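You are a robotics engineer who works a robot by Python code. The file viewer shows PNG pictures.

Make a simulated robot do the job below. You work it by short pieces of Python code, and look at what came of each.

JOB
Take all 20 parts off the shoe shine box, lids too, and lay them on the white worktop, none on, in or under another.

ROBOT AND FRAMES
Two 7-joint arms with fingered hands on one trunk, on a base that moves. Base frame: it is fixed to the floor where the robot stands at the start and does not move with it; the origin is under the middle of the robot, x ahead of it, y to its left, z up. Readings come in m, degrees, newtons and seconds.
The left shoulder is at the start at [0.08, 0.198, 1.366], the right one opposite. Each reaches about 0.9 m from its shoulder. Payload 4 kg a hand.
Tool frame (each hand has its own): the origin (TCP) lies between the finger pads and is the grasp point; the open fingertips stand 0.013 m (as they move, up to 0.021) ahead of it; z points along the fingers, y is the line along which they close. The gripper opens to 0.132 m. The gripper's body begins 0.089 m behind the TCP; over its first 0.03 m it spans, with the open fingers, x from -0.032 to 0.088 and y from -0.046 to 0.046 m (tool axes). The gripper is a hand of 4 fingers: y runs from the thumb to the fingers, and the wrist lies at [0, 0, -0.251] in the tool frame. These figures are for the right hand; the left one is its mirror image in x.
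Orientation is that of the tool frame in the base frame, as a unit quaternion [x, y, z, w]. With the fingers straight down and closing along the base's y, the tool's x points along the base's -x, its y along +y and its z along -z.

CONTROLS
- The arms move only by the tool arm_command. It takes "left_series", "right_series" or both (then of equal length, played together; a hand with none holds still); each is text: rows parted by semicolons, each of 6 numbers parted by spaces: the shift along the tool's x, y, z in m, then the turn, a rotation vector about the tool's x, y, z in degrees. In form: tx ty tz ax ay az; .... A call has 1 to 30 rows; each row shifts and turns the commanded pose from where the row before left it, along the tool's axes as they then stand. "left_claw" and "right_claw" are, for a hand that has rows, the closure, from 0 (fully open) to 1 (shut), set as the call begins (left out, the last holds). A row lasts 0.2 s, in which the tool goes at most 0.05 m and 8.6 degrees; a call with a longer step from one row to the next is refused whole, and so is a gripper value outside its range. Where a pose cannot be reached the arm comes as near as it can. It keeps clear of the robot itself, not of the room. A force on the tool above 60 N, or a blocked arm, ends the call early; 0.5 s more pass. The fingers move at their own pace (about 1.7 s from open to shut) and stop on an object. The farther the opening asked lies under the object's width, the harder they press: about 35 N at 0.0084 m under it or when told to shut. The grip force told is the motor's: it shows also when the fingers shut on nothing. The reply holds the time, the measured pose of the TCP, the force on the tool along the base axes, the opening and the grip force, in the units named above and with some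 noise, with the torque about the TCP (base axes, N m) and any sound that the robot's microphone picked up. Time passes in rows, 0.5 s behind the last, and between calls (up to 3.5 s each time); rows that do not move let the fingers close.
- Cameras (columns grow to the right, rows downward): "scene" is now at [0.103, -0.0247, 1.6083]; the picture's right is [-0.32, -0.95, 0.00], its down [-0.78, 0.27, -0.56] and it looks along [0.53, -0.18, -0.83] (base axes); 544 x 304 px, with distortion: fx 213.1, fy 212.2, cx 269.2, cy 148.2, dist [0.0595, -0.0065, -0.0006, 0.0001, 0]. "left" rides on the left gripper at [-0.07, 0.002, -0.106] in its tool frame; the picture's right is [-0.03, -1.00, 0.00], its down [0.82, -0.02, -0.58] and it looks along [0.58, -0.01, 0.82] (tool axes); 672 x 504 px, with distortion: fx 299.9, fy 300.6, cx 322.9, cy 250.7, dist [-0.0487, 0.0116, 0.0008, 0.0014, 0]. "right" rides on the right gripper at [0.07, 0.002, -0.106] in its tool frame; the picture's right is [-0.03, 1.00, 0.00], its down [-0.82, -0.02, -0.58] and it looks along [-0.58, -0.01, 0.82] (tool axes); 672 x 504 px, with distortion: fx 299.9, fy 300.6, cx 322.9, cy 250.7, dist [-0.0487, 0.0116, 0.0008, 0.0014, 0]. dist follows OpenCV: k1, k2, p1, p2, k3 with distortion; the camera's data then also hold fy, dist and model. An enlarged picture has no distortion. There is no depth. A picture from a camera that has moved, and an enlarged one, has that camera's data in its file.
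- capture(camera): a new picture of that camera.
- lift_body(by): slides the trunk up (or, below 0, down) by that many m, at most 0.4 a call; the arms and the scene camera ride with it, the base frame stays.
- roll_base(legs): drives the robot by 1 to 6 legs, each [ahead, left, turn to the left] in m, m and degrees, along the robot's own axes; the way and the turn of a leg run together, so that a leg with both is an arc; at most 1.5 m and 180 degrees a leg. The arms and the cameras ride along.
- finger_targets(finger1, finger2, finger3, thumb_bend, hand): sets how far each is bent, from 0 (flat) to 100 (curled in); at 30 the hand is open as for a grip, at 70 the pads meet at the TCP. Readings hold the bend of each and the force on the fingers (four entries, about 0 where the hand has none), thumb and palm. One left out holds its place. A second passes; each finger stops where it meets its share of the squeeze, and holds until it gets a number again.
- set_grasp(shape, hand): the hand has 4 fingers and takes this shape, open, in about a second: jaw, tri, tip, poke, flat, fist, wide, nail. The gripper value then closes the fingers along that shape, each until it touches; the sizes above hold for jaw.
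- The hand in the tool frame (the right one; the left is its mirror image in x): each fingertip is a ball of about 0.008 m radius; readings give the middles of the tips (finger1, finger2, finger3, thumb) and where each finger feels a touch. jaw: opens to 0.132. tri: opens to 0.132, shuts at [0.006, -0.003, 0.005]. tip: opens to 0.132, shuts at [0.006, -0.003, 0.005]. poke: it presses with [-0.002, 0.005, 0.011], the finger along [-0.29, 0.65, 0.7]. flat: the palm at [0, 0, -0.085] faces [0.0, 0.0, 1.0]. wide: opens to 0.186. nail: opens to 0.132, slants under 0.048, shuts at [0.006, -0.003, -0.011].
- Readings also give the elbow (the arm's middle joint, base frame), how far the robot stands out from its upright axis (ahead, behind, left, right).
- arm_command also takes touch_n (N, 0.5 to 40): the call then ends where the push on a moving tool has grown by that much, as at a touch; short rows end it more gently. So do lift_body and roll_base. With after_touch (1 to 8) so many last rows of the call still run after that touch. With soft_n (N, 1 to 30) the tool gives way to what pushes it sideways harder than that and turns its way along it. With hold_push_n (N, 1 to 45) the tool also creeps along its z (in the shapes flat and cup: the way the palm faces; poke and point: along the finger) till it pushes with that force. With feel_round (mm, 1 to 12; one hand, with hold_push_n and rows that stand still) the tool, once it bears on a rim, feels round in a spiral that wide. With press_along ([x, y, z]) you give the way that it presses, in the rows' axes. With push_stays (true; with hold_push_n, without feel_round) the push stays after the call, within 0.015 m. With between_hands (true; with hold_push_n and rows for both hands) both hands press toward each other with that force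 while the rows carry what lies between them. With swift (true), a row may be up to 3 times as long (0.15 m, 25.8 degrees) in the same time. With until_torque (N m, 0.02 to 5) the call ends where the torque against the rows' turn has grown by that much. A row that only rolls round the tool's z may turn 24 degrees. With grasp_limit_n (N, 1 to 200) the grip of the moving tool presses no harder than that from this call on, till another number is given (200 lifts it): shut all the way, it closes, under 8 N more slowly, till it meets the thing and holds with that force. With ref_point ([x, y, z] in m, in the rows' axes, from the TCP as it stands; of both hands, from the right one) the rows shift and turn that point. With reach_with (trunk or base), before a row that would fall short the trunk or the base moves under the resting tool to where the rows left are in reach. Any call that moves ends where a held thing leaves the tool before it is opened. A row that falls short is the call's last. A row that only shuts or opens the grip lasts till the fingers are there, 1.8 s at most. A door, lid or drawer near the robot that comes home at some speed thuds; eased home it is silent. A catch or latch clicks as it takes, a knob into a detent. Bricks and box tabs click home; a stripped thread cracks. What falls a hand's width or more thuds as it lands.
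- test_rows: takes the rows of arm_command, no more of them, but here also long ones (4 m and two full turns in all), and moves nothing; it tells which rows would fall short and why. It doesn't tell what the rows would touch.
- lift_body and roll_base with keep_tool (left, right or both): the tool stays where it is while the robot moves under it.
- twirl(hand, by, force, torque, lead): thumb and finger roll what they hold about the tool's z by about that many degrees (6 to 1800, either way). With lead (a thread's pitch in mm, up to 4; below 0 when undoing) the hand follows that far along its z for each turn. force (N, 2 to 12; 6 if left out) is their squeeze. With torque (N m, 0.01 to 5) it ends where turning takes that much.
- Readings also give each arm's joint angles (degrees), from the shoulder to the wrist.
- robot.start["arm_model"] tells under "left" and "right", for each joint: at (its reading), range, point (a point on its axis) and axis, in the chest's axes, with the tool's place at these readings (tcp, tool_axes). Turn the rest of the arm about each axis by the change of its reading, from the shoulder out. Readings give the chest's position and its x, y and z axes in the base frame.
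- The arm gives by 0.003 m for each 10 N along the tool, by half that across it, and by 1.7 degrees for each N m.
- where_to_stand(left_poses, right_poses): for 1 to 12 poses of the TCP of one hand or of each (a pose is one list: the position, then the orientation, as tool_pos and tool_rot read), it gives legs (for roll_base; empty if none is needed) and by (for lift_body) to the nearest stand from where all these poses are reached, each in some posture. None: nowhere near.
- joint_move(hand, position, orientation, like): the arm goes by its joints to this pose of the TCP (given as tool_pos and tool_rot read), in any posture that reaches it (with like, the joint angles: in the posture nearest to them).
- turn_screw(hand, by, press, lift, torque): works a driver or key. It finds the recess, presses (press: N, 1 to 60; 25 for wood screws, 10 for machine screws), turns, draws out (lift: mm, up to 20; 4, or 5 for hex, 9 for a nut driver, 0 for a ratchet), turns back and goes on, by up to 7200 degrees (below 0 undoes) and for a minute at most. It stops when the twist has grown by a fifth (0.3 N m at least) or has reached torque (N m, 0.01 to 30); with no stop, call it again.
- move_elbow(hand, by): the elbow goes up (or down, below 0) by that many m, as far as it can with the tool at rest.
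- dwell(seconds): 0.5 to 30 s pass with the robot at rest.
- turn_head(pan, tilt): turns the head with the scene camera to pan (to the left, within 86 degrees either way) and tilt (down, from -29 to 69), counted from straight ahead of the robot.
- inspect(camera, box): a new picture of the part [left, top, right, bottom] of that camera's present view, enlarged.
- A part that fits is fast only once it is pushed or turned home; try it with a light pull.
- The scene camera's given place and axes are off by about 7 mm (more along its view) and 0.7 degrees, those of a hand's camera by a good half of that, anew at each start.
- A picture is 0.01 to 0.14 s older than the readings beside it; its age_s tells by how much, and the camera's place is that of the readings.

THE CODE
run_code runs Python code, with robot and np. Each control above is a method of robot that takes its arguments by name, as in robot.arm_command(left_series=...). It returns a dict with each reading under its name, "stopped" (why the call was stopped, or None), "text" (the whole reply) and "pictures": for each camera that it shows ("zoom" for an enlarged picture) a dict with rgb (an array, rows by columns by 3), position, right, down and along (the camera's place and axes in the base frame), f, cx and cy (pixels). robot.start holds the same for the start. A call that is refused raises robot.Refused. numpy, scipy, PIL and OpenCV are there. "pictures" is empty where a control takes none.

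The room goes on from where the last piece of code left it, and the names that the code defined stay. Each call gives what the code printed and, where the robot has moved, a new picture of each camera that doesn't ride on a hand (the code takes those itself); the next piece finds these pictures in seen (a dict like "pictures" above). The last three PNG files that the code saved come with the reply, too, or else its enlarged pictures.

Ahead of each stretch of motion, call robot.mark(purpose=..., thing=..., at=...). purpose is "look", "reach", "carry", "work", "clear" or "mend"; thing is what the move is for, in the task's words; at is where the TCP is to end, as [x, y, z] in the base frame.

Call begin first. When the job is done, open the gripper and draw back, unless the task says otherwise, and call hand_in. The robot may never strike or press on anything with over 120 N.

Request:
begin()

```text
The code runs in /workdir/runs/start0.
time: 0.0
left_tool_pos: [0.3593, 0.1474, 0.9873]
left_tool_rot: [0.001, 1.0, -0.001, 0.0]
left_contact_force: [1.4, -0.2, -0.3]
left_moment: [-0.03, 0.01, 0.02]
left_grip_width: 0.132
left_grip_force: 0.1
left_shape: jaw
left_bend: [30.0, 30.0, 30.0, 30.0]
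left_finger forces: [0.0, 0.1, 0.0, 0.0, 0.0, 0.1]
left_fingertips: [[-0.0177, 0.0739, 0.0054], [0.0173, 0.0747, 0.0047], [0.0183, -0.0741, 0.0047], [-0.0179, -0.0733, 0.0057]]
left_joint angles: [-10.2, -52.1, 86.0, 80.9, 115.3, 153.4, -144.5]
left_elbow: [0.0702, 0.1977, 1.1446]
right_tool_pos: [0.3585, -0.1491, 0.9871]
right_tool_rot: [-0.001, 1.0, 0.0, 0.0]
right_contact_force: [-0.3, 0.1, 0.0]
right_moment: [-0.02, -0.02, -0.01]
right_grip_width: 0.132
right_grip_force: 0.1
right_shape: jaw
right_bend: [30.0, 30.0, 30.0, 30.0]
right_finger forces: [0.0, 0.0, 0.0, 0.0, 0.1, 0.1]
right_fingertips: [[0.018, 0.0737, 0.0054], [-0.0176, 0.0742, 0.0045], [-0.0171, -0.0742, 0.0053], [0.0185, -0.0737, 0.0048]]
right_joint angles: [-9.9, -50.4, 83.3, 83.2, 112.2, 156.9, 32.1]
right_elbow: [0.072, -0.1996, 1.134]
trunk travel left (down, up): [-0.775, 0.065]
robot x, y, heading: [0.0015, 0.0004, 0.1]
stands out: [0.454, 0.275, 0.283, 0.281]
chest position: [0.0001, 0.0003, 1.3652]
chest axes: [[1.0, 0.0, -0.0008], [0.0, 1.0, 0.0], [0.0008, 0.0, 1.0]]
head pan, tilt: [-19.0, 55.8]
at 0 s; pictures: scene
```

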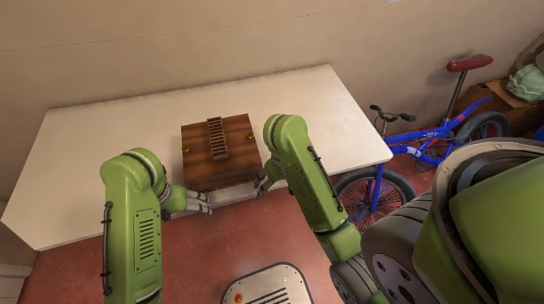

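```python
import numpy as np, cv2
from PIL import Image
print(robot.start.keys())
print(robot.start['arm_model'])
def save(p,name,scale=1):
    im=Image.fromarray(p['rgb'])
    if scale!=1: im=im.resize((int(im.width*scale),int(im.height*scale)),Image.LANCZOS)
    im.save(name)
r=robot.inspect(camera='scene',box=[160,95,290,215])
z=r['pictures']['zoom']; print({k:v for k,v in z.items() if k!='rgb'}, z['rgb'].shape)
save(z,'a.png')
for c in ['left','right']:
    r=robot.capture(camera=c); p=r['pictures'][c]; save(p,c+'.png'); print({k:v for k,v in p.items() if k!='rgb'})
```

```text
dict_keys(['stopped', 'text', 'time', 'left_tool_pos', 'left_tool_rot', 'left_contact_force', 'left_moment', 'left_grip_width', 'left_grip_force', 'left_shape', 'left_bend', 'left_finger forces', 'left_fingertips', 'left_joint angles', 'left_elbow', 'right_tool_pos', 'right_tool_rot', 'right_contact_force', 'right_moment', 'right_grip_width', 'right_grip_force', 'right_shape', 'right_bend', 'right_finger forces', 'right_fingertips', 'right_joint angles', 'right_elbow', 'trunk travel left (down, up)', 'robot x, y, heading', 'stands out', 'chest position', 'chest axes', 'head pan, tilt', 'pictures', 'arm_model'])
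{'left': {'at': [-10.24, -52.09, 86.03, 80.94, 115.33, 153.44, -144.45], 'range': [[-107.0, 107.0], [-66.0, 124.0], [-26.0, 95.0], [2.0, 147.0], [-164.0, 164.0], [-164.0, 164.0], [-172.0, 172.0]], 'point': [[0.0788, 0.1976, 0.1002], [0.0789, 0.1976, 0.0002], [-0.0514, 0.2211, -0.1031], [0.0704, 0.1991, -0.2222], [0.1725, 0.1807, -0.2137], [0.3576, 0.1472, -0.1262], [0.3577, 0.1471, -0.1962]], 'axis': [[-0.0008, 0.0, 1.0], [-0.1778, -0.9841, -0.0001], [-0.1778, -0.9841, -0.0001], [-0.1778, -0.9841, -0.0001], [-0.8923, 0.1612, -0.4216], [-0.7052, 0.5038, 0.4989], [-0.001, 0.0012, 1.0]], 'slides': [False, False, False, False, False, False, False], 'tcp': [0.3578, 0.1469, -0.3776], 'tool_axes': [[-1.0, -0.0003, -0.001], [-0.0003, 1.0, -0.0012], [0.001, -0.0012, -1.0]]}, 'right': {'at': [-9.92, -50.44, 83.3, 83.23, 112.21, 156.92, 32.14], 'range': [[-107.0, 107.0], [-66.0, 124.0], [-26.0, 95.0], [2.0, 147.0], [-164.0, 164.0], [-164.0, 164.0], [-172.0, 172.0]], 'point': [[0.0788, -0.1975, 0.1003], [0.0789, -0.1975, 0.0002], [-0.0486, -0.2198, -0.1069], [0.0711, -0.1989, -0.2283], [0.1731, -0.1811, -0.2176], [0.3566, -0.1489, -0.1262], [0.3566, -0.1489, -0.1962]], 'axis': [[0.0008, 0.0, -1.0], [0.1723, -0.985, 0.0002], [0.1723, -0.985, 0.0002], [0.1723, -0.985, 0.0002], [0.8843, 0.1548, 0.4405], [0.7338, 0.4606, -0.4994], [0.0009, 0.0001, -1.0]], 'slides': [False, False, False, False, False, False, False], 'tcp': [0.3568, -0.1489, -0.3776], 'tool_axes': [[-1.0, 0.0001, -0.0009], [0.0001, 1.0, 0.0001], [0.0009, 0.0001, -1.0]]}}
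{'position': array([ 0.103 , -0.0247,  1.6083]), 'right': array([-3.248e-01, -9.458e-01,  2.000e-04]), 'down': array([-0.7826,  0.2686, -0.5616]), 'along': array([ 0.5311, -0.1826, -0.8274]), 'f': 545.9, 'cx': 383.1, 'cy': 136.1, 'age_s': 0.049} (307, 544, 3)
{'position': array([0.4301, 0.1478, 1.0936]), 'right': array([ 0.0257, -0.9997,  0.001 ]), 'down': array([-0.8159, -0.0205,  0.5778]), 'along': array([-0.5776, -0.0157, -0.8161]), 'f': 299.9, 'cx': 322.9, 'cy': 250.7, 'fy': 300.6, 'dist': array([-0.0487,  0.0116,  0.0008,  0.0014,  0.    ]), 'model': 'radial', 'age_s': 0.052}
{'position': array([ 0.2889, -0.1489,  1.0932]), 'right': array([0.026 , 0.9997, 0.0011]), 'down': array([ 0.8162, -0.0219,  0.5774]), 'along': array([ 0.5772, -0.0141, -0.8164]), 'f': 299.9, 'cx': 322.9, 'cy': 250.7, 'fy': 300.6, 'dist': array([-0.0487,  0.0116,  0.0008,  0.0014,  0.    ]), 'model': 'radial', 'age_s': 0.049}
at 0 s; pictures: a.png, left.png, right.png
```

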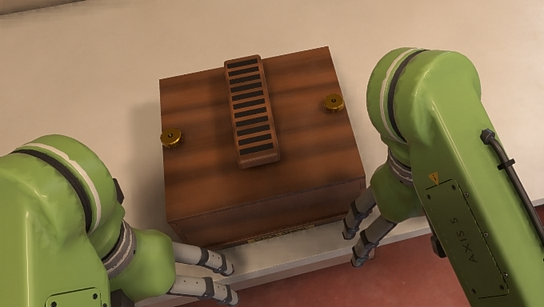

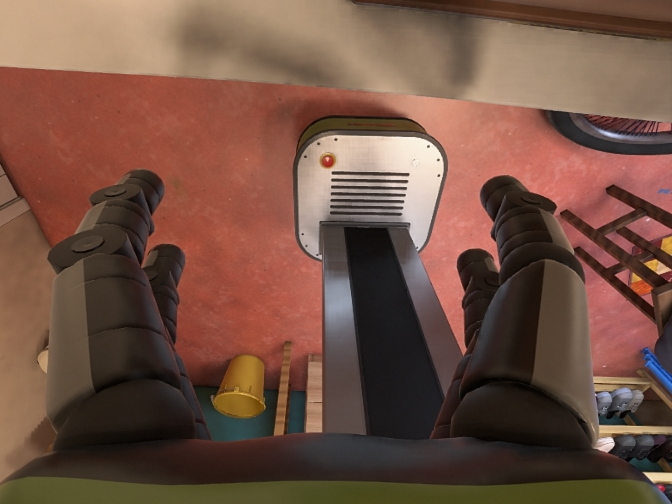

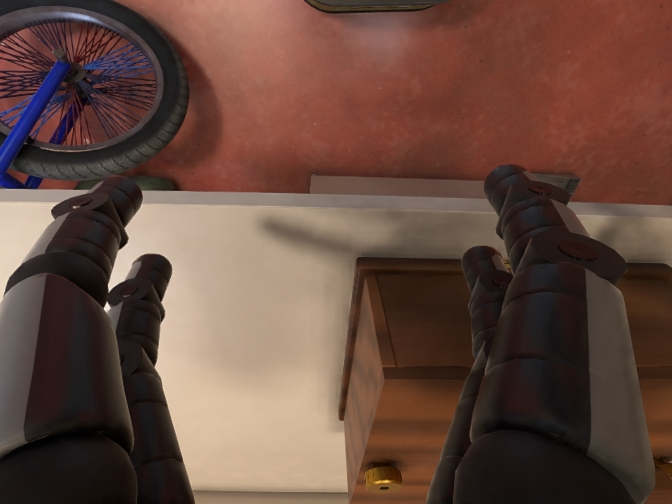

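```python
def zoom(cam,box,name,scale=1):
    r=robot.inspect(camera=cam,box=box); z=r['pictures']['zoom']; save(z,name,scale); return z
z1=zoom('scene',[172,108,268,200],'a.png',2)
z2=zoom('scene',[180,165,270,205],'b.png',2)
z3=zoom('right',[330,230,672,504],'c.png',1.5)
print(z1['rgb'].shape,z2['rgb'].shape,z3['rgb'].shape)
```

```text
(307, 544, 3) (307, 544, 3) (506, 672, 3)
at 0 s; pictures: a.png, b.png, c.png
```

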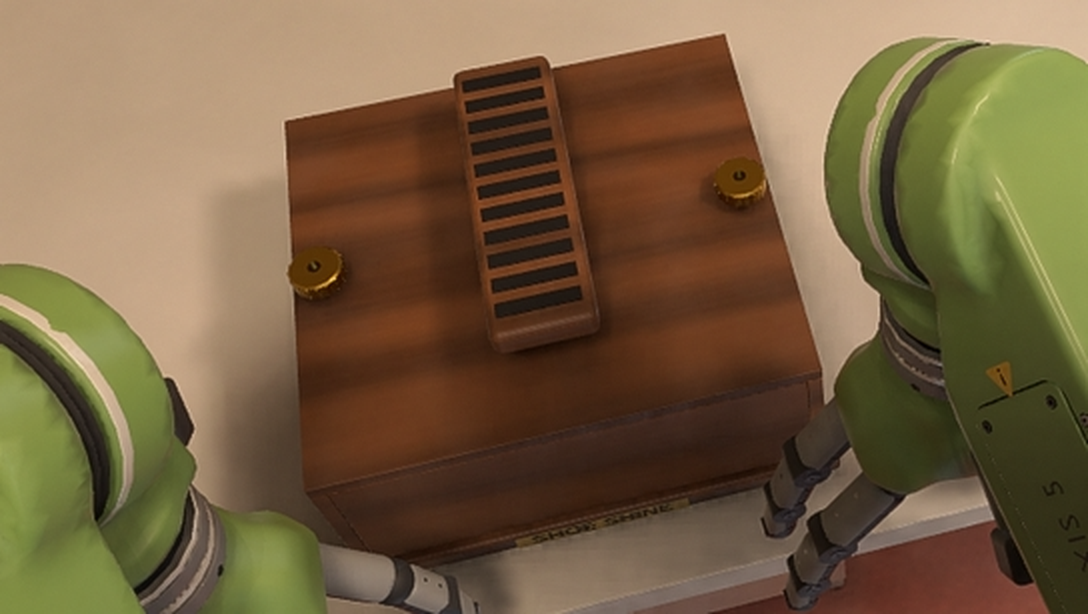

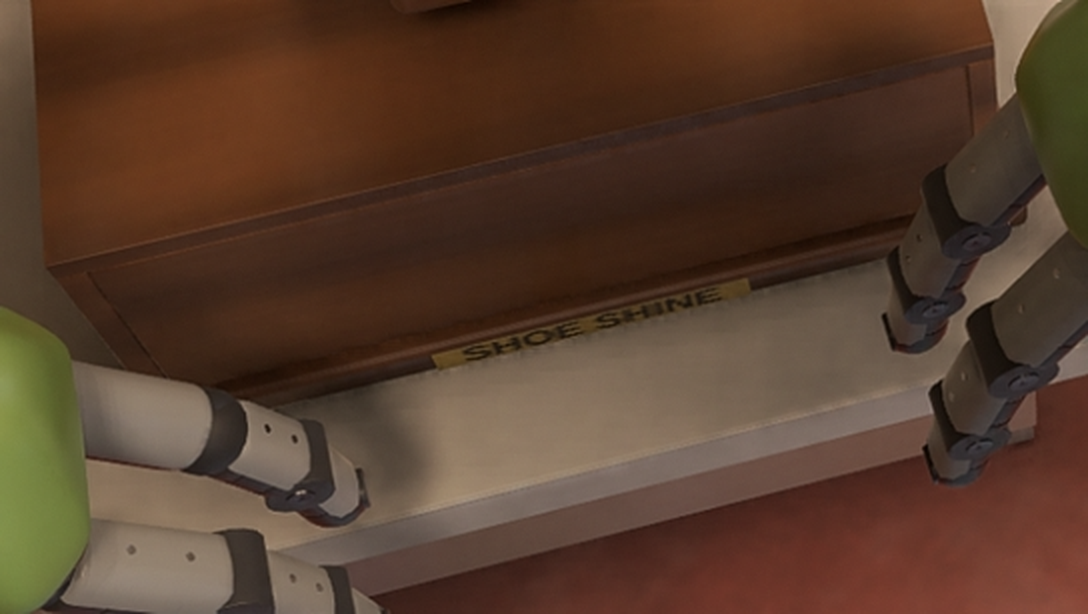

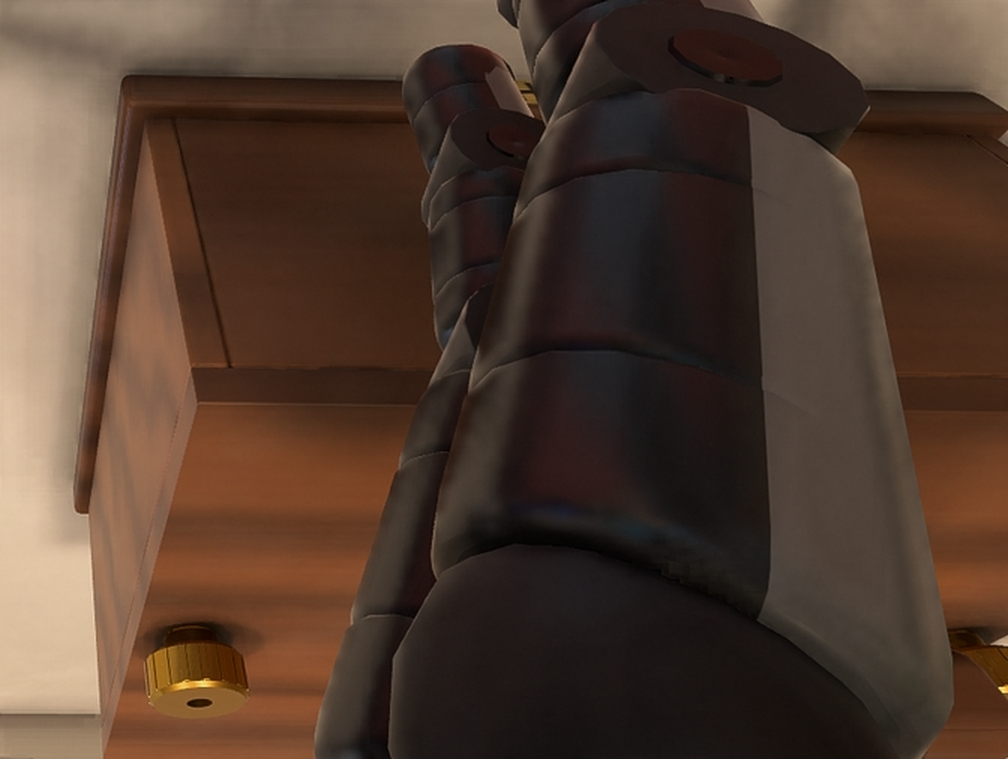

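```python
from scipy.spatial.transform import Rotation as Rot
def ray(p,u,v):
    if 'dist' in p and p['dist'] is not None:
        K=np.array([[p['f'],0,p['cx']],[0,p.get('fy',p['f']),p['cy']],[0,0,1]])
        x,y=cv2.undistortPoints(np.array([[[u,v]]],float),K,np.array(p['dist'],float))[0,0]
    else:
        x=(u-p['cx'])/p['f']; y=(v-p['cy'])/p.get('fy',p['f'])
    d=x*np.array(p['right'])+y*np.array(p['down'])+np.array(p['along'])
    return np.array(p['position'],float), d/np.linalg.norm(d)
def onz(p,u,v,z):
    o,d=ray(p,u,v); return o+d*(z-o[2])/d[2]
def tri(*obs):
    A=np.zeros((3,3));b=np.zeros(3);rs=[ray(*o) for o in obs]
    for o,d in rs:
        M=np.eye(3)-np.outer(d,d);A+=M;b+=M@o
    x=np.linalg.solve(A,b)
    return x,[round(float(np.linalg.norm(np.cross(x-o,d))),4) for o,d in rs]
def proj(p,X):
    X=np.array(X,float)-p['position']
    c=np.array([X@p['right'],X@p['down'],X@p['along']])
    x,y=c[0]/c[2],c[1]/c[2]
    if 'dist' in p and p['dist'] is not None:
        k1,k2,p1,p2,k3=p['dist'];r2=x*x+y*y;s=1+k1*r2+k2*r2*r2+k3*r2**3
        x,y=x*s+2*p1*x*y+p2*(r2+2*x*x),y*s+p1*(r2+2*y*y)+2*p2*x*y
    return np.array([p['f']*x+p['cx'],p.get('fy',p['f'])*y+p['cy']])
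np.set_printoptions(precision=4,suppress=True)
def S(z,u,v,s): return (z,(u+0.5)/s-0.5,(v+0.5)/s-0.5)
print('right nut top',tri(S(z1,739,176,2),S(z3,200,703,1.5)))
print('front right top corner',tri(S(z1,821,372,2),S(z3,197,402,1.5)))
print('front right top corner',tri(S(z2,993,45,2),S(z3,197,402,1.5)))
print('front right wall corner',tri(S(z2,968,66,2),S(z3,231,367,1.5)))
print('base corner',tri(S(z2,1024,222,2),S(z3,124,77,1.5)))
```

```text
right nut top (array([ 0.5605, -0.1099,  1.0173]), [0.0001, 0.0001])
front right top corner (array([ 0.4444, -0.1178,  0.9986]), [0.0008, 0.0008])
front right top corner (array([ 0.4444, -0.1181,  0.9987]), [0.0005, 0.0005])
front right wall corner (array([ 0.4441, -0.1101,  0.9914]), [0.0002, 0.0002])
base corner (array([ 0.4434, -0.1238,  0.8872]), [0.0008, 0.0008])
at 0 s; pictures: none, as the robot has not moved
```

```python
for n,(u,v) in dict(BL=(285,122),BR=(724,35),FR=(821,372),FL=(305,491)).items():
    print(n,onz(*S(z1,u,v,2),0.9986))
print('left nut',onz(*S(z1,315,267,2),1.0173))
sc=robot.capture(camera='scene')['pictures']['scene']
save(sc,'a.png',2.5)
rp=robot.capture(camera='right')['pictures']['right']
for zt in (0.87,0.88):
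  for n,(u,v) in dict(BL=(48,110),BR=(329,65),FR=(393,157),FL=(36,250),L=(0,222)).items():
    print(zt,n,onz(sc,u,v,zt))
  print('edge from hand', onz(rp,200,204,zt),onz(rp,460,212,zt))
  print('edge from scene',onz(*S(z2,400,519,2),zt),onz(*S(z2,900,397,2),zt))
z4=zoom('scene',[200,108,236,166],'b.png',2)
z5=zoom('right',[345,440,425,504],'c.png',1)
```

```text
BL [0.6938 0.1164 0.9986]
BR [ 0.678  -0.133   0.9986]
FR [ 0.4439 -0.117   0.9986]
FL [0.4612 0.1315 0.9986]
left nut [0.574  0.1079 1.0173]
0.87 BL [1.0962 0.6855 0.87  ]
0.87 BR [ 1.003  -0.6881  0.87  ]
0.87 FR [ 0.3756 -0.642   0.87  ]
0.87 FL [0.4525 0.5978 0.87  ]
0.87 L [0.5848 0.7192 0.87  ]
edge from hand [ 0.3966 -0.2534  0.87  ] [ 0.4099 -0.0362  0.87  ]
edge from scene [0.4205 0.0759 0.87  ] [ 0.4092 -0.0733  0.87  ]
0.88 BL [1.0828 0.6758 0.88  ]
0.88 BR [ 0.9908 -0.6791  0.88  ]
0.88 FR [ 0.3719 -0.6336  0.88  ]
0.88 FL [0.4477 0.5893 0.88  ]
0.88 L [0.5783 0.7091 0.88  ]
edge from hand [ 0.3918 -0.2487  0.88  ] [ 0.4045 -0.0413  0.88  ]
edge from scene [0.4162 0.0745 0.88  ] [ 0.4051 -0.0727  0.88  ]
at 0 s; pictures: a.png, b.png, c.png
```

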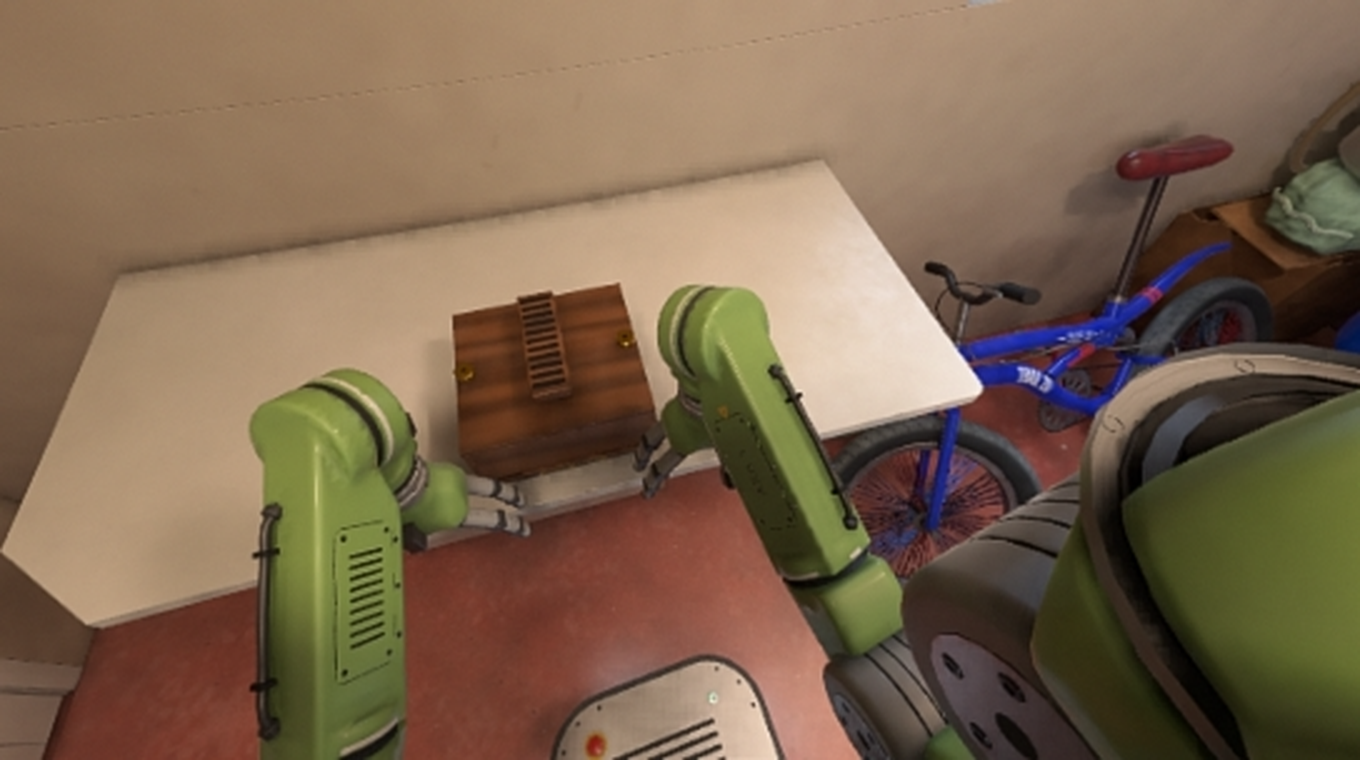

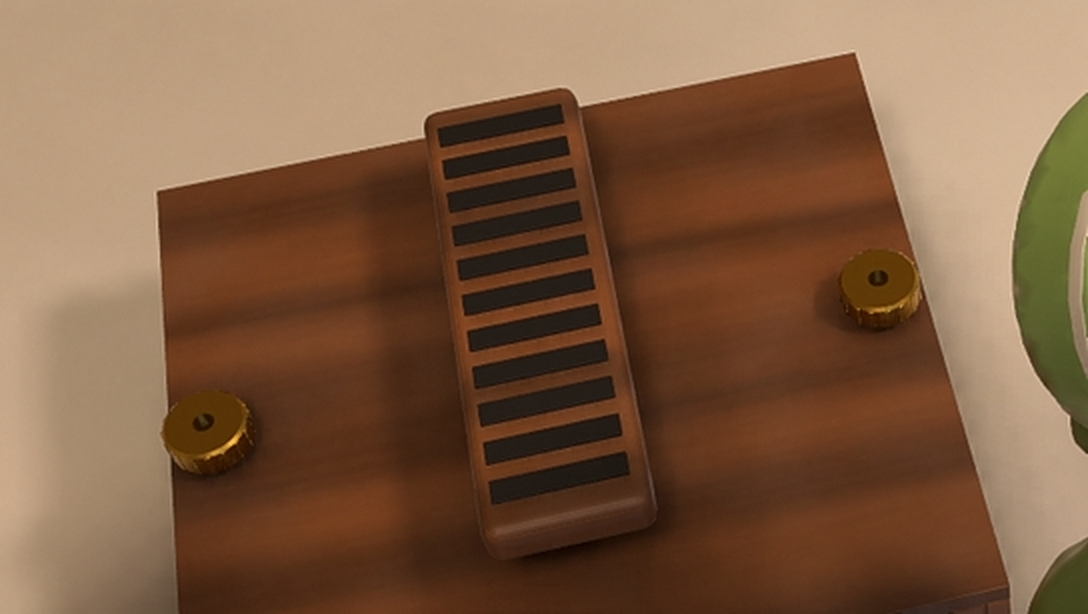

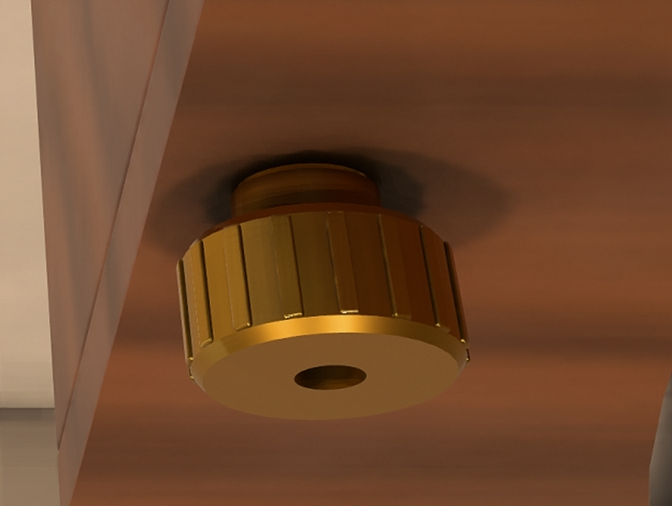

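```python
from scipy.spatial.transform import Slerp
R0=Rot.from_quat([0,1,0,0])
def RY(yaw,tilt=None):
    R=Rot.from_euler('z',yaw,degrees=True)*R0
    return R if tilt is None else Rot.from_rotvec(np.radians(tilt))*R
ST={'last':robot.start}
CMD={h:(np.array(robot.start[h+'_tool_pos'],float),Rot.from_quat(robot.start[h+'_tool_rot'])) for h in('left','right')}
def meas(h,r=None):
    r=r or ST['last']; return np.array(r[h+'_tool_pos'],float),Rot.from_quat(r[h+'_tool_rot'])
def sync(h=None):
    for k in ([h] if h else ['left','right']): CMD[k]=meas(k)
def dense(start,wps,rad=0.04):
    P=[np.array(start[0],float)];Q=[start[1]]
    for w in wps:
        P.append(np.array(w[0],float)); Q.append(w[1] if w[1] is not None else Q[-1])
    n=len(P)-1
    def pos(s):
        i=min(int(s),n-1);return P[i]+(P[i+1]-P[i])*(s-i)
    L=[np.linalg.norm(P[i+1]-P[i]) for i in range(n)]
    ss=np.linspace(0,n,n*100+1);pp=np.array([pos(s) for s in ss])
    for i in range(1,n):
        if min(L[i-1],L[i])<1e-4: continue
        rr=wps[i-1][2] if len(wps[i-1])>2 else rad
        if rr<=0: continue
        a=min(0.5,rr/L[i-1]);b=min(0.5,rr/L[i])
        A,B,C=pos(i-a),P[i],pos(i+b)
        for k,s in enumerate(ss):
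            if i-a<s<i+b:
                t=0.5*(s-(i-a))/a if s<i else 0.5+0.5*(s-i)/b
                pp[k]=(1-t)**2*A+2*t*(1-t)*B+t*t*C
    qq=Slerp(np.arange(n+1),Rot.concatenate(Q))(ss)
    return pp,qq
def costs(pp,qq,v,w):
    d=np.linalg.norm(np.diff(pp,axis=0),axis=1)/v
    a=np.degrees((qq[:-1].inv()*qq[1:]).magnitude())/w
    return np.concatenate([[0],np.cumsum(np.maximum(d,a)+1e-9)])
def prof(N,ease=True):
    w=np.ones(N)
    if ease and N>=4: w[0]=0.55;w[-1]=0.35;w[-2]=0.75
    elif ease and N>=2: w[-1]=0.6
    return np.concatenate([[0],np.cumsum(w)])/w.sum(), w.sum()
def plan(paths,v=0.045,w=8.0,ease=True,N=None):
    D={h:dense(CMD[h],wp) for h,wp in paths.items()}
    C={h:costs(*D[h],v,w) for h in D}
    T=max(c[-1] for c in C.values())
    if N is None:
        N=1
        while prof(N,ease)[1]<T: N+=1
    fr=prof(N,ease)[0];out={}
    for h in D:
        pp,qq=D[h];c=C[h];t=fr*c[-1]
        ps=np.stack([np.interp(t,c,pp[:,k]) for k in range(3)],1)
        qs=Slerp(c,qq)(np.clip(t,0,c[-1]))
        rows=[]
        for i in range(N):
            rows.append(np.concatenate([qs[i].inv().apply(ps[i+1]-ps[i]),np.degrees((qs[i].inv()*qs[i+1]).as_rotvec())]))
        out[h]=(np.array(rows),ps,qs)
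    return out
def txt(rows): return '; '.join(' '.join('%.5f'%x for x in r[:3])+' '+' '.join('%.3f'%x for x in r[3:]) for r in rows)
def show(r,hs=('left','right')):
    if r.get('stopped'): print('STOPPED:',r['stopped'])
    for h in hs:
        p,R=meas(h,r);e=(R*R0.inv()).as_euler('ZYX',degrees=True)
        print(h,'t',r['time'],'pos',p,'ypr',e.round(1),'F',r[h+'_contact_force'],'M',r[h+'_moment'],'w',r[h+'_grip_width'],'gf',r[h+'_grip_force'],'ff',r[h+'_finger forces'],'err',((p-CMD[h][0])*1000).round(1))
    known=set(robot.start.keys())
    for l in r['text'].split('\n'):
        if l.split(':')[0] not in known and l.strip(): print('  >',l)
def test(left=None,right=None,**k):
    paths={h:p for h,p in(('left',left),('right',right)) if p}
    pl=plan(paths,**k)
    n=len(list(pl.values())[0][0])
    if n>30: pl=plan(paths,N=30)
    r=robot.test_rows(**{h+'_series':txt(pl[h][0]) for h in pl}); print('rows',n,r['text'])
def go(left=None,right=None,lc=None,rc=None,v=0.045,w=8.0,ease=True,hold=0,pre=0,N=None,quiet=False,**kw):
    paths={h:p for h,p in(('left',left),('right',right)) if p}
    pl=plan(paths,v,w,ease,N)
    rows={h:np.vstack([np.zeros((pre,6)),pl[h][0],np.zeros((hold,6))]) for h in pl}
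    n=len(list(rows.values())[0])
    for i in range(0,n,30):
        a={h+'_series':txt(rows[h][i:i+30]) for h in pl}
        if i==0:
            if lc is not None:a['left_claw']=float(lc)
            if rc is not None:a['right_claw']=float(rc)
        r=robot.arm_command(**a,**kw);ST['last']=r
        if r['stopped']: break
    for h in pl: CMD[h]=(pl[h][1][-1],pl[h][2][-1])
    if not quiet or r['stopped']: show(r,list(pl))
    if r['stopped'] or 'hold_push_n' in kw or 'soft_n' in kw:
        for h in pl: sync(h)
    return r
def mv(h,wps,c=None,**k):
    return go(**{h:wps,('lc' if h=='left' else 'rc'):c},**k)
def claw(h,c,n=1,**kw):
    r=robot.arm_command(**{h+'_series':txt(np.zeros((n,6))),h+'_claw':float(c)},**kw);ST['last']=r;show(r,[h]);return r
def cap(c,name=None,scale=1):
    p=robot.capture(camera=c)['pictures'][c]
    if name: save(p,name,scale)
    return p
def tips(h): 
    print(h,ST['last'][h+'_shape'],'w',ST['last'][h+'_grip_width'],ST['last'][h+'_fingertips'],ST['last'][h+'_bend'])
Lp=[([0.37,0.15,1.07],RY(20)),([0.574,0.115,1.10],RY(86))]
Rp=[([0.37,-0.149,1.07],RY(0)),([0.555,-0.11,1.10],RY(-4))]
test(Lp,Rp)
print(robot.where_to_stand(right_poses=[[0.68,-0.1,0.9,0,1,0,0],[0.8,-0.4,0.89,0,1,0,0]])['text'])
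```

```text
rows 13 left hand would fall short: row 2, 3, 4 (row 2: joint 3, 6 at its end (1 is at the shoulder); short by 0.01 m and 2.0 degrees; another posture of the arm reaches the last pose; with reach_with the robot looks for a place from which the rows are in reach)
right hand would fall short: row 3, 4, 5 (row 3: joint 3, 6 at its end (1 is at the shoulder); short by 0.019 m and 0.0 degrees; another posture of the arm reaches the last pose; with reach_with the robot looks for a place from which the rows are in reach)
left fingertips at the last pose, as now bent (base frame): [[0.501, 0.138, 1.095], [0.498, 0.102, 1.095], [0.646, 0.092, 1.095], [0.649, 0.128, 1.096]]
right fingertips at the last pose, as now bent (base frame): [[0.541, -0.035, 1.096], [0.577, -0.038, 1.096], [0.567, -0.185, 1.096], [0.531, -0.183, 1.096]]
legs: [[0.3, 0.0, 0.0]]
by: 0.0
at 0 s; pictures: scene
```

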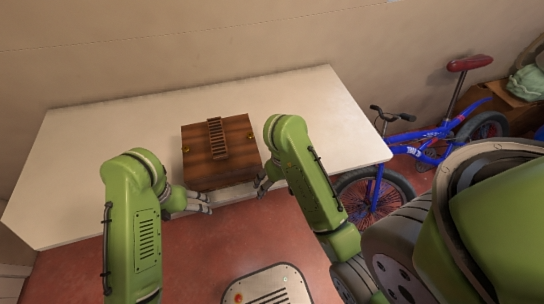

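```python
from scipy.optimize import least_squares
AM=robot.start['arm_model']
def _rot(ax,a):
    K=np.array([[0,-ax[2],ax[1]],[ax[2],0,-ax[0]],[-ax[1],ax[0],0]]);return np.eye(3)+np.sin(a)*K+(1-np.cos(a))*K@K
def fk(h,q,allp=False):
    m=AM[h];R=np.eye(3);t=np.zeros(3);pts=[]
    for i in range(7):
        ax=np.array(m['axis'][i]);ax=ax/np.linalg.norm(ax);p=np.array(m['point'][i])
        pts.append(R@p+t)
        Ri=_rot(ax,np.radians(q[i]-m['at'][i]));t=t+R@(p-Ri@p);R=R@Ri
    if allp: return np.array(pts+[R@np.array(m['tcp'])+t])
    return R@np.array(m['tcp'])+t,R@np.array(m['tool_axes']).T
def chest():
    r=ST['last'];return np.array(r['chest position']),np.array(r['chest axes']).T
def ik(h,p,R,q0=None,ch=None):
    cp,cR=ch or chest();pl=cR.T@(np.array(p)-cp);Rl=cR.T@R.as_matrix()
    rg=np.array(AM[h]['range']);q0=np.array(q0 if q0 is not None else ST['last'][h+'_joint angles'],float)
    q0=np.clip(q0,rg[:,0]+1.1,rg[:,1]-1.1)
    def f(q):
        a,b=fk(h,q);return np.concatenate([(a-pl)*1000,Rot.from_matrix(Rl.T@b).as_rotvec()*300,(q-q0)*0.002])
    s=least_squares(f,q0,bounds=(rg[:,0]+1,rg[:,1]-1),max_nfev=60)
    return s.x,np.linalg.norm(s.fun[:6])
for z in (0.88,0.95,1.02,1.08,1.15,1.2):
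    print('z',z)
    for y in (0.1,0,-0.1,-0.2,-0.3,-0.4,-0.5,-0.6):
        print('%5.2f'%y,' '.join('%.2f'%x if ik('right',[x,y,z],RY(0))[1]<1 else ' -- ' for x in np.arange(0.35,0.8,0.05)))
```

```text
z 0.88
 0.10 0.35 0.40 0.45 0.50 0.55 0.60  --   --   -- 
 0.00 0.35 0.40 0.45 0.50 0.55 0.60 0.65  --   -- 
-0.10 0.35 0.40 0.45 0.50 0.55 0.60 0.65  --   -- 
-0.20 0.35 0.40 0.45 0.50 0.55 0.60 0.65  --   -- 
-0.30 0.35 0.40 0.45 0.50 0.55 0.60 0.65  --   -- 
-0.40 0.35 0.40 0.45 0.50 0.55 0.60  --   --   -- 
-0.50 0.35 0.40 0.45 0.50 0.55 0.60  --   --   -- 
-0.60 0.35 0.40 0.45 0.50  --   --   --   --   -- 
z 0.95
 0.10 0.35 0.40 0.45 0.50 0.55 0.60  --   --   -- 
 0.00 0.35 0.40 0.45 0.50 0.55 0.60 0.65  --   -- 
-0.10 0.35 0.40 0.45 0.50 0.55 0.60 0.65  --   -- 
-0.20 0.35 0.40 0.45 0.50 0.55 0.60 0.65 0.70  -- 
-0.30 0.35 0.40 0.45 0.50 0.55 0.60 0.65  --   -- 
-0.40 0.35 0.40 0.45 0.50 0.55 0.60 0.65  --   -- 
-0.50 0.35 0.40 0.45 0.50 0.55 0.60  --   --   -- 
-0.60 0.35 0.40 0.45 0.50 0.55  --   --   --   -- 
z 1.02
 0.10 0.35 0.40 0.45 0.50 0.55 0.60  --   --   -- 
 0.00 0.35 0.40 0.45 0.50 0.55 0.60 0.65  --   -- 
-0.10 0.35 0.40 0.45 0.50 0.55 0.60 0.65 0.70  -- 
-0.20 0.35 0.40 0.45 0.50 0.55 0.60 0.65 0.70  -- 
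-0.30 0.35 0.40 0.45 0.50 0.55 0.60 0.65 0.70  -- 
-0.40 0.35 0.40 0.45 0.50 0.55 0.60 0.65  --   -- 
-0.50 0.35 0.40 0.45 0.50 0.55 0.60  --   --   -- 
-0.60 0.35 0.40 0.45 0.50 0.55  --   --   --   -- 
z 1.08
 0.10  --  0.40 0.45 0.50 0.55 0.60 0.65  --   -- 
 0.00  --   --   --  0.50 0.55 0.60 0.65  --   -- 
-0.10  --   --   --  0.50 0.55 0.60 0.65 0.70  -- 
-0.20  --   --   --   --  0.55 0.60 0.65 0.70  -- 
-0.30  --   --   --  0.50 0.55 0.60 0.65 0.70  -- 
-0.40  --   --   --  0.50 0.55 0.60 0.65  --   -- 
-0.50  --  0.40 0.45 0.50 0.55 0.60 0.65  --   -- 
-0.60 0.35 0.40 0.45 0.50 0.55  --   --   --   -- 
z 1.15
 0.10  --   --   --  0.50 0.55 0.60 0.65  --   -- 
 0.00  --   --   --   --  0.55 0.60 0.65  --   -- 
-0.10  --   --   --   --  0.55 0.60 0.65 0.70  -- 
-0.20  --   --   --   --   --  0.60 0.65 0.70  -- 
-0.30  --   --   --   --  0.55 0.60 0.65 0.70  -- 
-0.40  --   --   --   --  0.55 0.60 0.65  --   -- 
-0.50  --   --  0.45 0.50 0.55 0.60 0.65  --   -- 
-0.60 0.35 0.40 0.45 0.50 0.55  --   --   --   -- 
z 1.2
 0.10  --   --   --   --  0.55 0.60  --   --   -- 
 0.00  --   --   --   --   --  0.60 0.65  --   -- 
-0.10  --   --   --   --   --   --  0.65 0.70  -- 
-0.20  --   --   --   --   --   --  0.65 0.70  -- 
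-0.30  --   --   --   --   --  0.60 0.65 0.70  -- 
-0.40  --   --   --   --   --  0.60 0.65  --   -- 
-0.50  --   --   --   --  0.55 0.60  --   --   -- 
-0.60  --   --  0.45 0.50 0.55  --   --   --   --
at 0 s; pictures: none, as the robot has not moved
```

```python
robot.mark(purpose='reach',thing='thumb nuts of the box',at=[0.555,-0.11,1.085])
r=robot.lift_body(by=0.06);ST['last']=r;sync();show(r)
for h in('left','right'):
    r=robot.set_grasp(shape='tip',hand=h);ST['last']=r;tips(h)
Lp=[([0.42,0.14,1.08],RY(25)),([0.574,0.112,1.085],RY(86))]
Rp=[([0.42,-0.14,1.08],RY(0)),([0.56,-0.11,1.085],RY(-4))]
test(Lp,Rp)
```

```text
left t 1.3 pos [0.3601 0.1474 1.0475] ypr [-0.1 -0.  -0.1] F [0.1, 0.1, 0.7] M [-0.02, -0.02, -0.01] w 0.132 gf 0.1 ff [0.1, 0.1, 0.0, 0.0, 0.1, 0.0] err [0. 0. 0.]
right t 1.3 pos [ 0.3594 -0.1479  1.0477] ypr [0.1 0.1 0. ] F [-0.2, -0.5, 0.2] M [0.01, -0.01, -0.01] w 0.132 gf 0.1 ff [0.0, 0.0, 0.1, 0.1, 0.1, 0.0] err [0. 0. 0.]
left tip w 0.132 [[-0.0177, 0.0739, 0.0054], [0.0173, 0.0747, 0.0047], [0.0183, -0.0741, 0.0047], [-0.0179, -0.0733, 0.0057]] [30.0, 30.0, 30.0, 30.0]
right tip w 0.132 [[0.018, 0.0737, 0.0054], [-0.0176, 0.0742, 0.0045], [-0.0171, -0.0742, 0.0053], [0.0185, -0.0737, 0.0048]] [30.0, 30.0, 30.0, 30.0]
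rows 13 every row is in reach
left fingertips at the last pose, as now bent (base frame): [[0.5, 0.135, 1.08], [0.498, 0.099, 1.08], [0.645, 0.089, 1.08], [0.648, 0.125, 1.08]]
right fingertips at the last pose, as now bent (base frame): [[0.546, -0.037, 1.08], [0.582, -0.039, 1.08], [0.571, -0.187, 1.08], [0.535, -0.184, 1.08]]
at 3 s; pictures: scene
```

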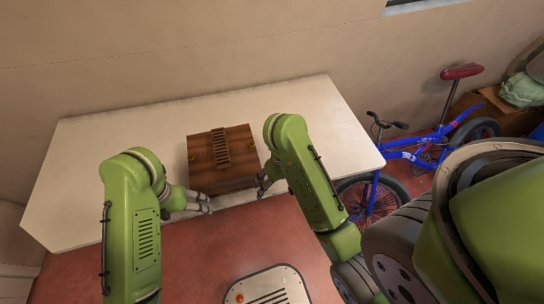

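```python
rp2=cap('right','a.png',1.5)
z6=zoom('scene',[180,118,265,195],'b.png',2)
z7=zoom('right',[330,330,672,504],'c.png',1.5)
```

```text
at 3 s; pictures: a.png, b.png, c.png
```

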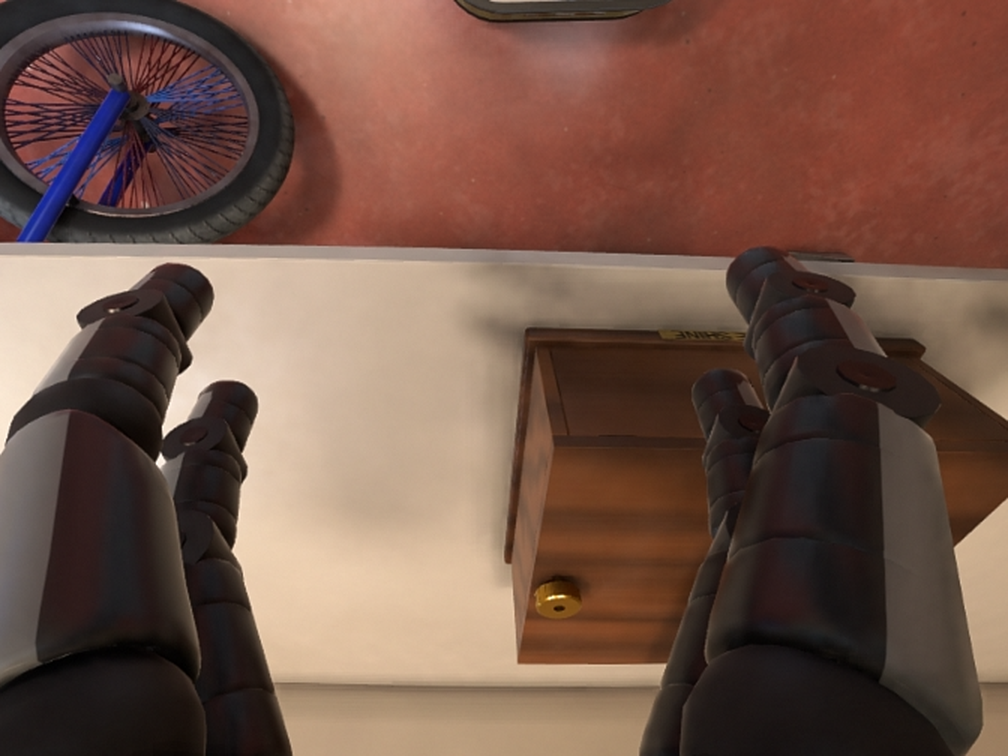

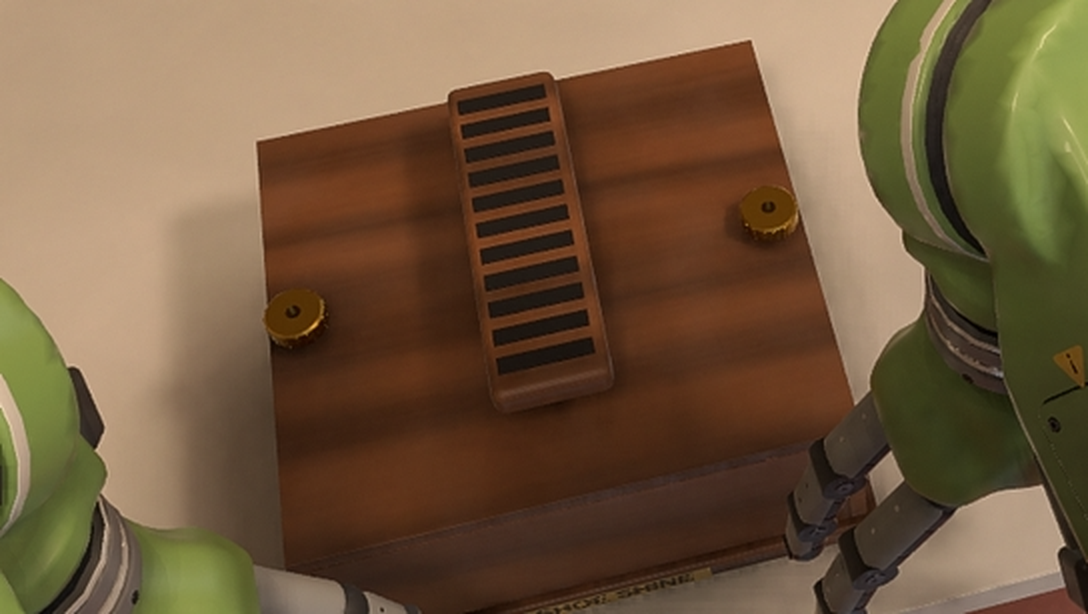

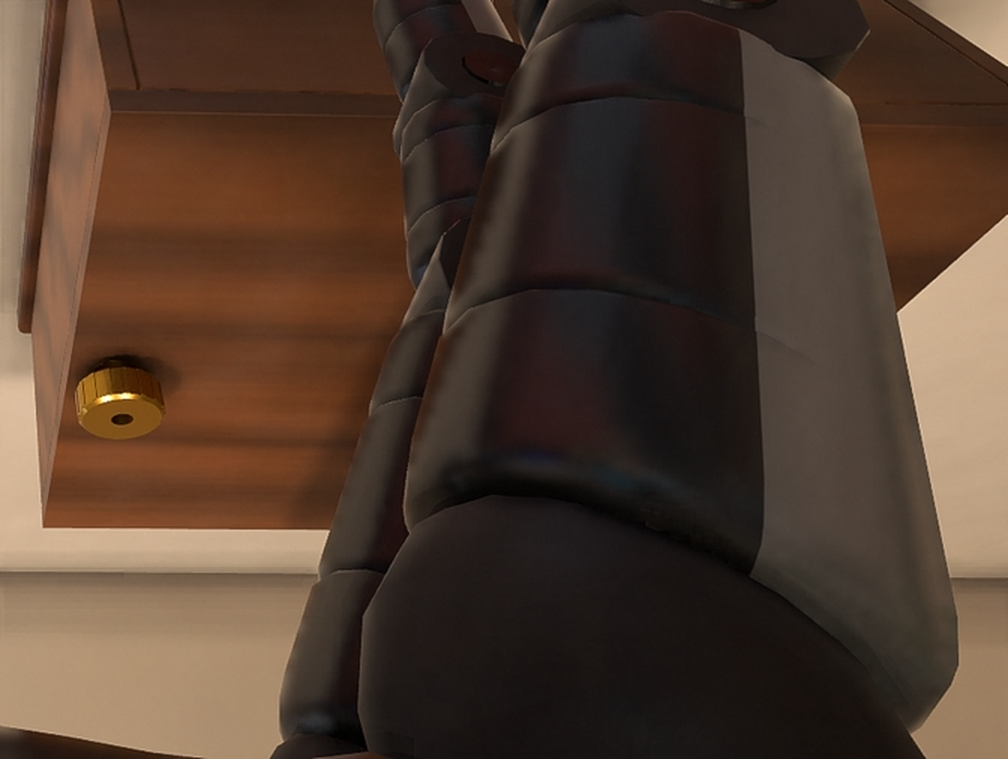

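```python
for z in (1.02,1.03,1.04,1.05,1.06):
    print(z,[onz(*S(z6,u,v,2),z)[:2] for u,v in((449,92),(551,74),(610,375),(492,398))])
print(tri(S(z6,458,100,2),S(z4,439,128,2)), tri(S(z6,594,351,2),S(z4,629,472,2)))
print('nut',tri(S(z6,768,207,2),S(z7,121,419,1.5)),tri(S(z3,200,703,1.5),S(z7,121,419,1.5)),tri(S(z5,331,377,1),S(z7,121,419,1.5),S(z4,878,278,2),S(z6,768,207,2)))
print('left nut',onz(*S(z6,292,312,2),1.0173),onz(*S(z4,203,422,2),1.0173))
print('BR',tri(S(z6,751,41,2),S(z7,44,527,1.5)))
a=onz(*S(z4,838,285,2),1.016);b=onz(*S(z4,920,275,2),1.016);print(np.linalg.norm(a-b))
```

```text
1.02 [array([0.6747, 0.0185]), array([ 0.6698, -0.0311]), array([ 0.4938, -0.0194]), array([0.4992, 0.0315])]
1.03 [array([0.6659, 0.0178]), array([ 0.661, -0.031]), array([ 0.4878, -0.0195]), array([0.4931, 0.0306])]
1.04 [array([0.657 , 0.0171]), array([ 0.6522, -0.0309]), array([ 0.4817, -0.0196]), array([0.487 , 0.0297])]
1.05 [array([0.6482, 0.0165]), array([ 0.6434, -0.0308]), array([ 0.4757, -0.0197]), array([0.4808, 0.0289])]
1.06 [array([0.6393, 0.0158]), array([ 0.6347, -0.0307]), array([ 0.4696, -0.0198]), array([0.4747, 0.028 ])]
(array([0.6426, 0.0137, 1.0493]), [0.0002, 0.0002]) (array([ 0.4884, -0.0159,  1.0512]), [0.0001, 0.0001])
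nut (array([ 0.562 , -0.1103,  1.0139]), [0.0003, 0.0003]) (array([ 0.5484, -0.1119,  1.0207]), [0.0001, 0.0001]) (array([ 0.5605, -0.1102,  1.0162]), [0.0011, 0.0015, 0.0006, 0.0001])
left nut [0.5736 0.1082 1.0173] [0.5743 0.1083 1.0173]
BR (array([ 0.6754, -0.1326,  0.9998]), [0.0009, 0.0009])
0.027341018254720746
at 3 s; pictures: none, as the robot has not moved
```

```python
Lp=[([0.44,0.14,1.08],RY(30)),([0.574,0.112,1.07],RY(86))]
Rp=[([0.44,-0.135,1.08],RY(0)),([0.563,-0.108,1.07],RY(-4))]
r=go(Lp,Rp,lc=0.62,rc=0.62,hold=1)
tips('left');tips('right')
lp=cap('left','a.png',1.5);rp=cap('right','b.png',1.5)
```

```text
left t 7.1 pos [0.5719 0.1127 1.0701] ypr [86.   0.2 -0. ] F [1.0, -0.2, 0.0] M [0.0, -0.02, 0.03] w 0.0498 gf 0.1 ff [0.0, 0.1, 0.0, 0.1, 0.1, 0.1] err [-2.1  0.7  0.1]
right t 7.1 pos [ 0.5596 -0.1093  1.0715] ypr [-4.1 -0.1 -0.3] F [-0.2, -0.3, 0.4] M [0.03, -0.03, 0.01] w 0.0493 gf 0.1 ff [0.1, 0.0, 0.1, 0.0, 0.0, 0.0] err [-3.4 -1.3  1.5]
  > left joints allow a turn about the tool's z of: [130.0, -240.0]
  > right joints allow a turn about the tool's z of: [140.0, -230.0]
left tip w 0.0498 [[-0.018, 0.032, 0.0058], [0.0179, 0.0314, 0.006], [0.0183, -0.0324, 0.0058], [-0.0183, -0.0331, 0.0043]] [55.0, 55.0, 55.0, 54.0]
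right tip w 0.0493 [[0.0186, 0.0333, 0.0051], [-0.0175, 0.0327, 0.0053], [-0.0172, -0.0325, 0.0045], [0.018, -0.0332, 0.0049]] [55.0, 55.0, 55.0, 55.0]
at 7 s; pictures: scene, a.png, b.png
```

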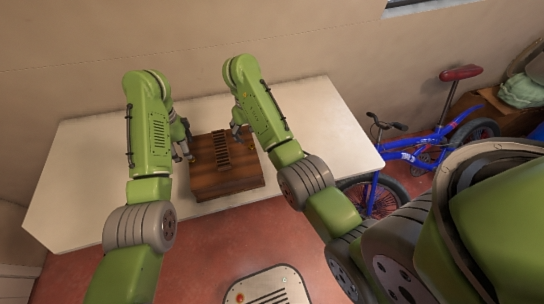

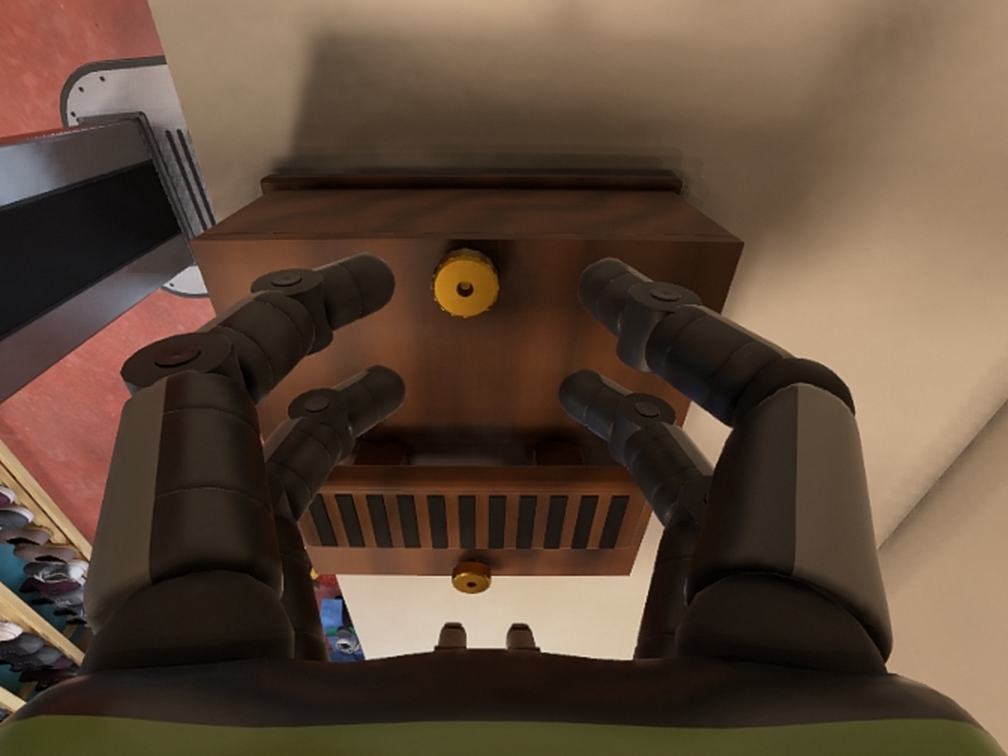

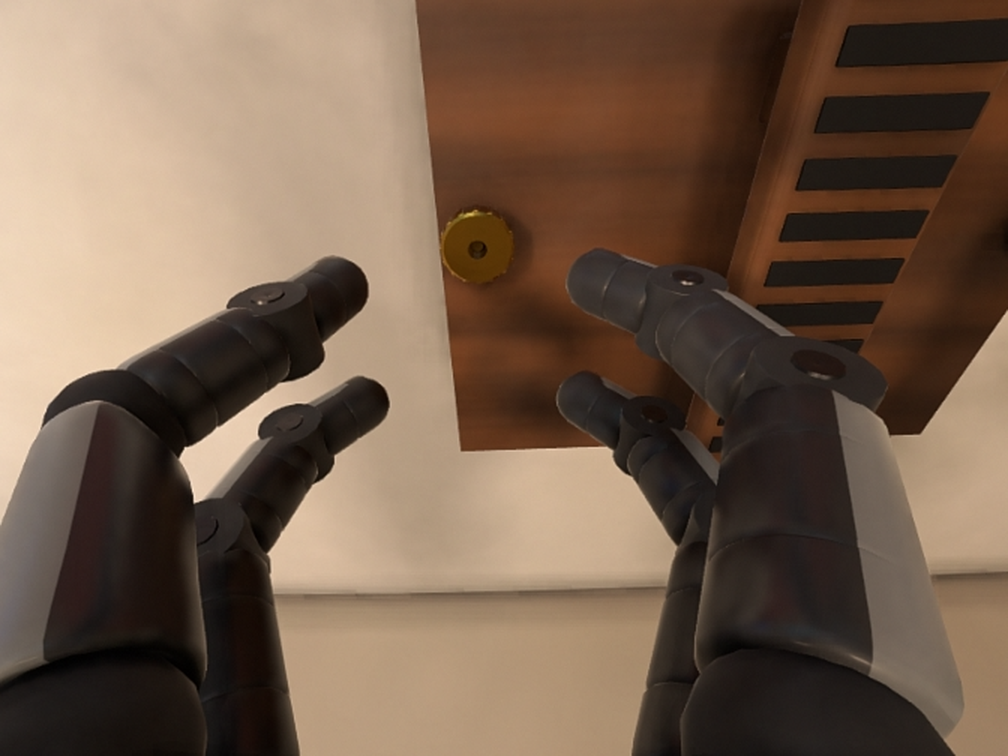

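```python
def tipsW(h,r=None):
    r=r or ST['last'];p,R=meas(h,r);return p+R.apply(np.array(r[h+'_fingertips']))
def overlay(p,pts,rad,name,scale=1,col=(0,255,0)):
    im=cv2.resize(p['rgb'],None,fx=scale,fy=scale,interpolation=cv2.INTER_CUBIC).copy()
    for X in pts:
        d=np.array(X)-p['position'];n=d/np.linalg.norm(d);a=np.cross(n,[0.3,0.5,0.1]);a/=np.linalg.norm(a);b=np.cross(n,a)
        c=np.array([(proj(p,X+rad*(np.cos(t)*a+np.sin(t)*b))+0.5)*scale-0.5 for t in np.linspace(0,2*np.pi,40)])
        cv2.polylines(im,[np.round(c*16).astype(np.int32)],True,col,1,cv2.LINE_AA,4)
    Image.fromarray(im).save(name)
zl=zoom('left',[200,140,450,310],'a.png');zr=zoom('right',[190,130,450,310],'b.png')
def gam(p,g=0.6):
    q=dict(p);q['rgb']=(255*(p['rgb']/255.)**g).astype(np.uint8);return q
overlay(gam(zl),tipsW('left'),0.008,'a.png',1.8);overlay(gam(zr),tipsW('right'),0.008,'b.png',1.8)
print(zl['position'],zr['position'])
```

```text
[0.5762 0.1799 1.1761] [ 0.4919 -0.1015  1.1771]
at 7 s; pictures: a.png, b.png
```

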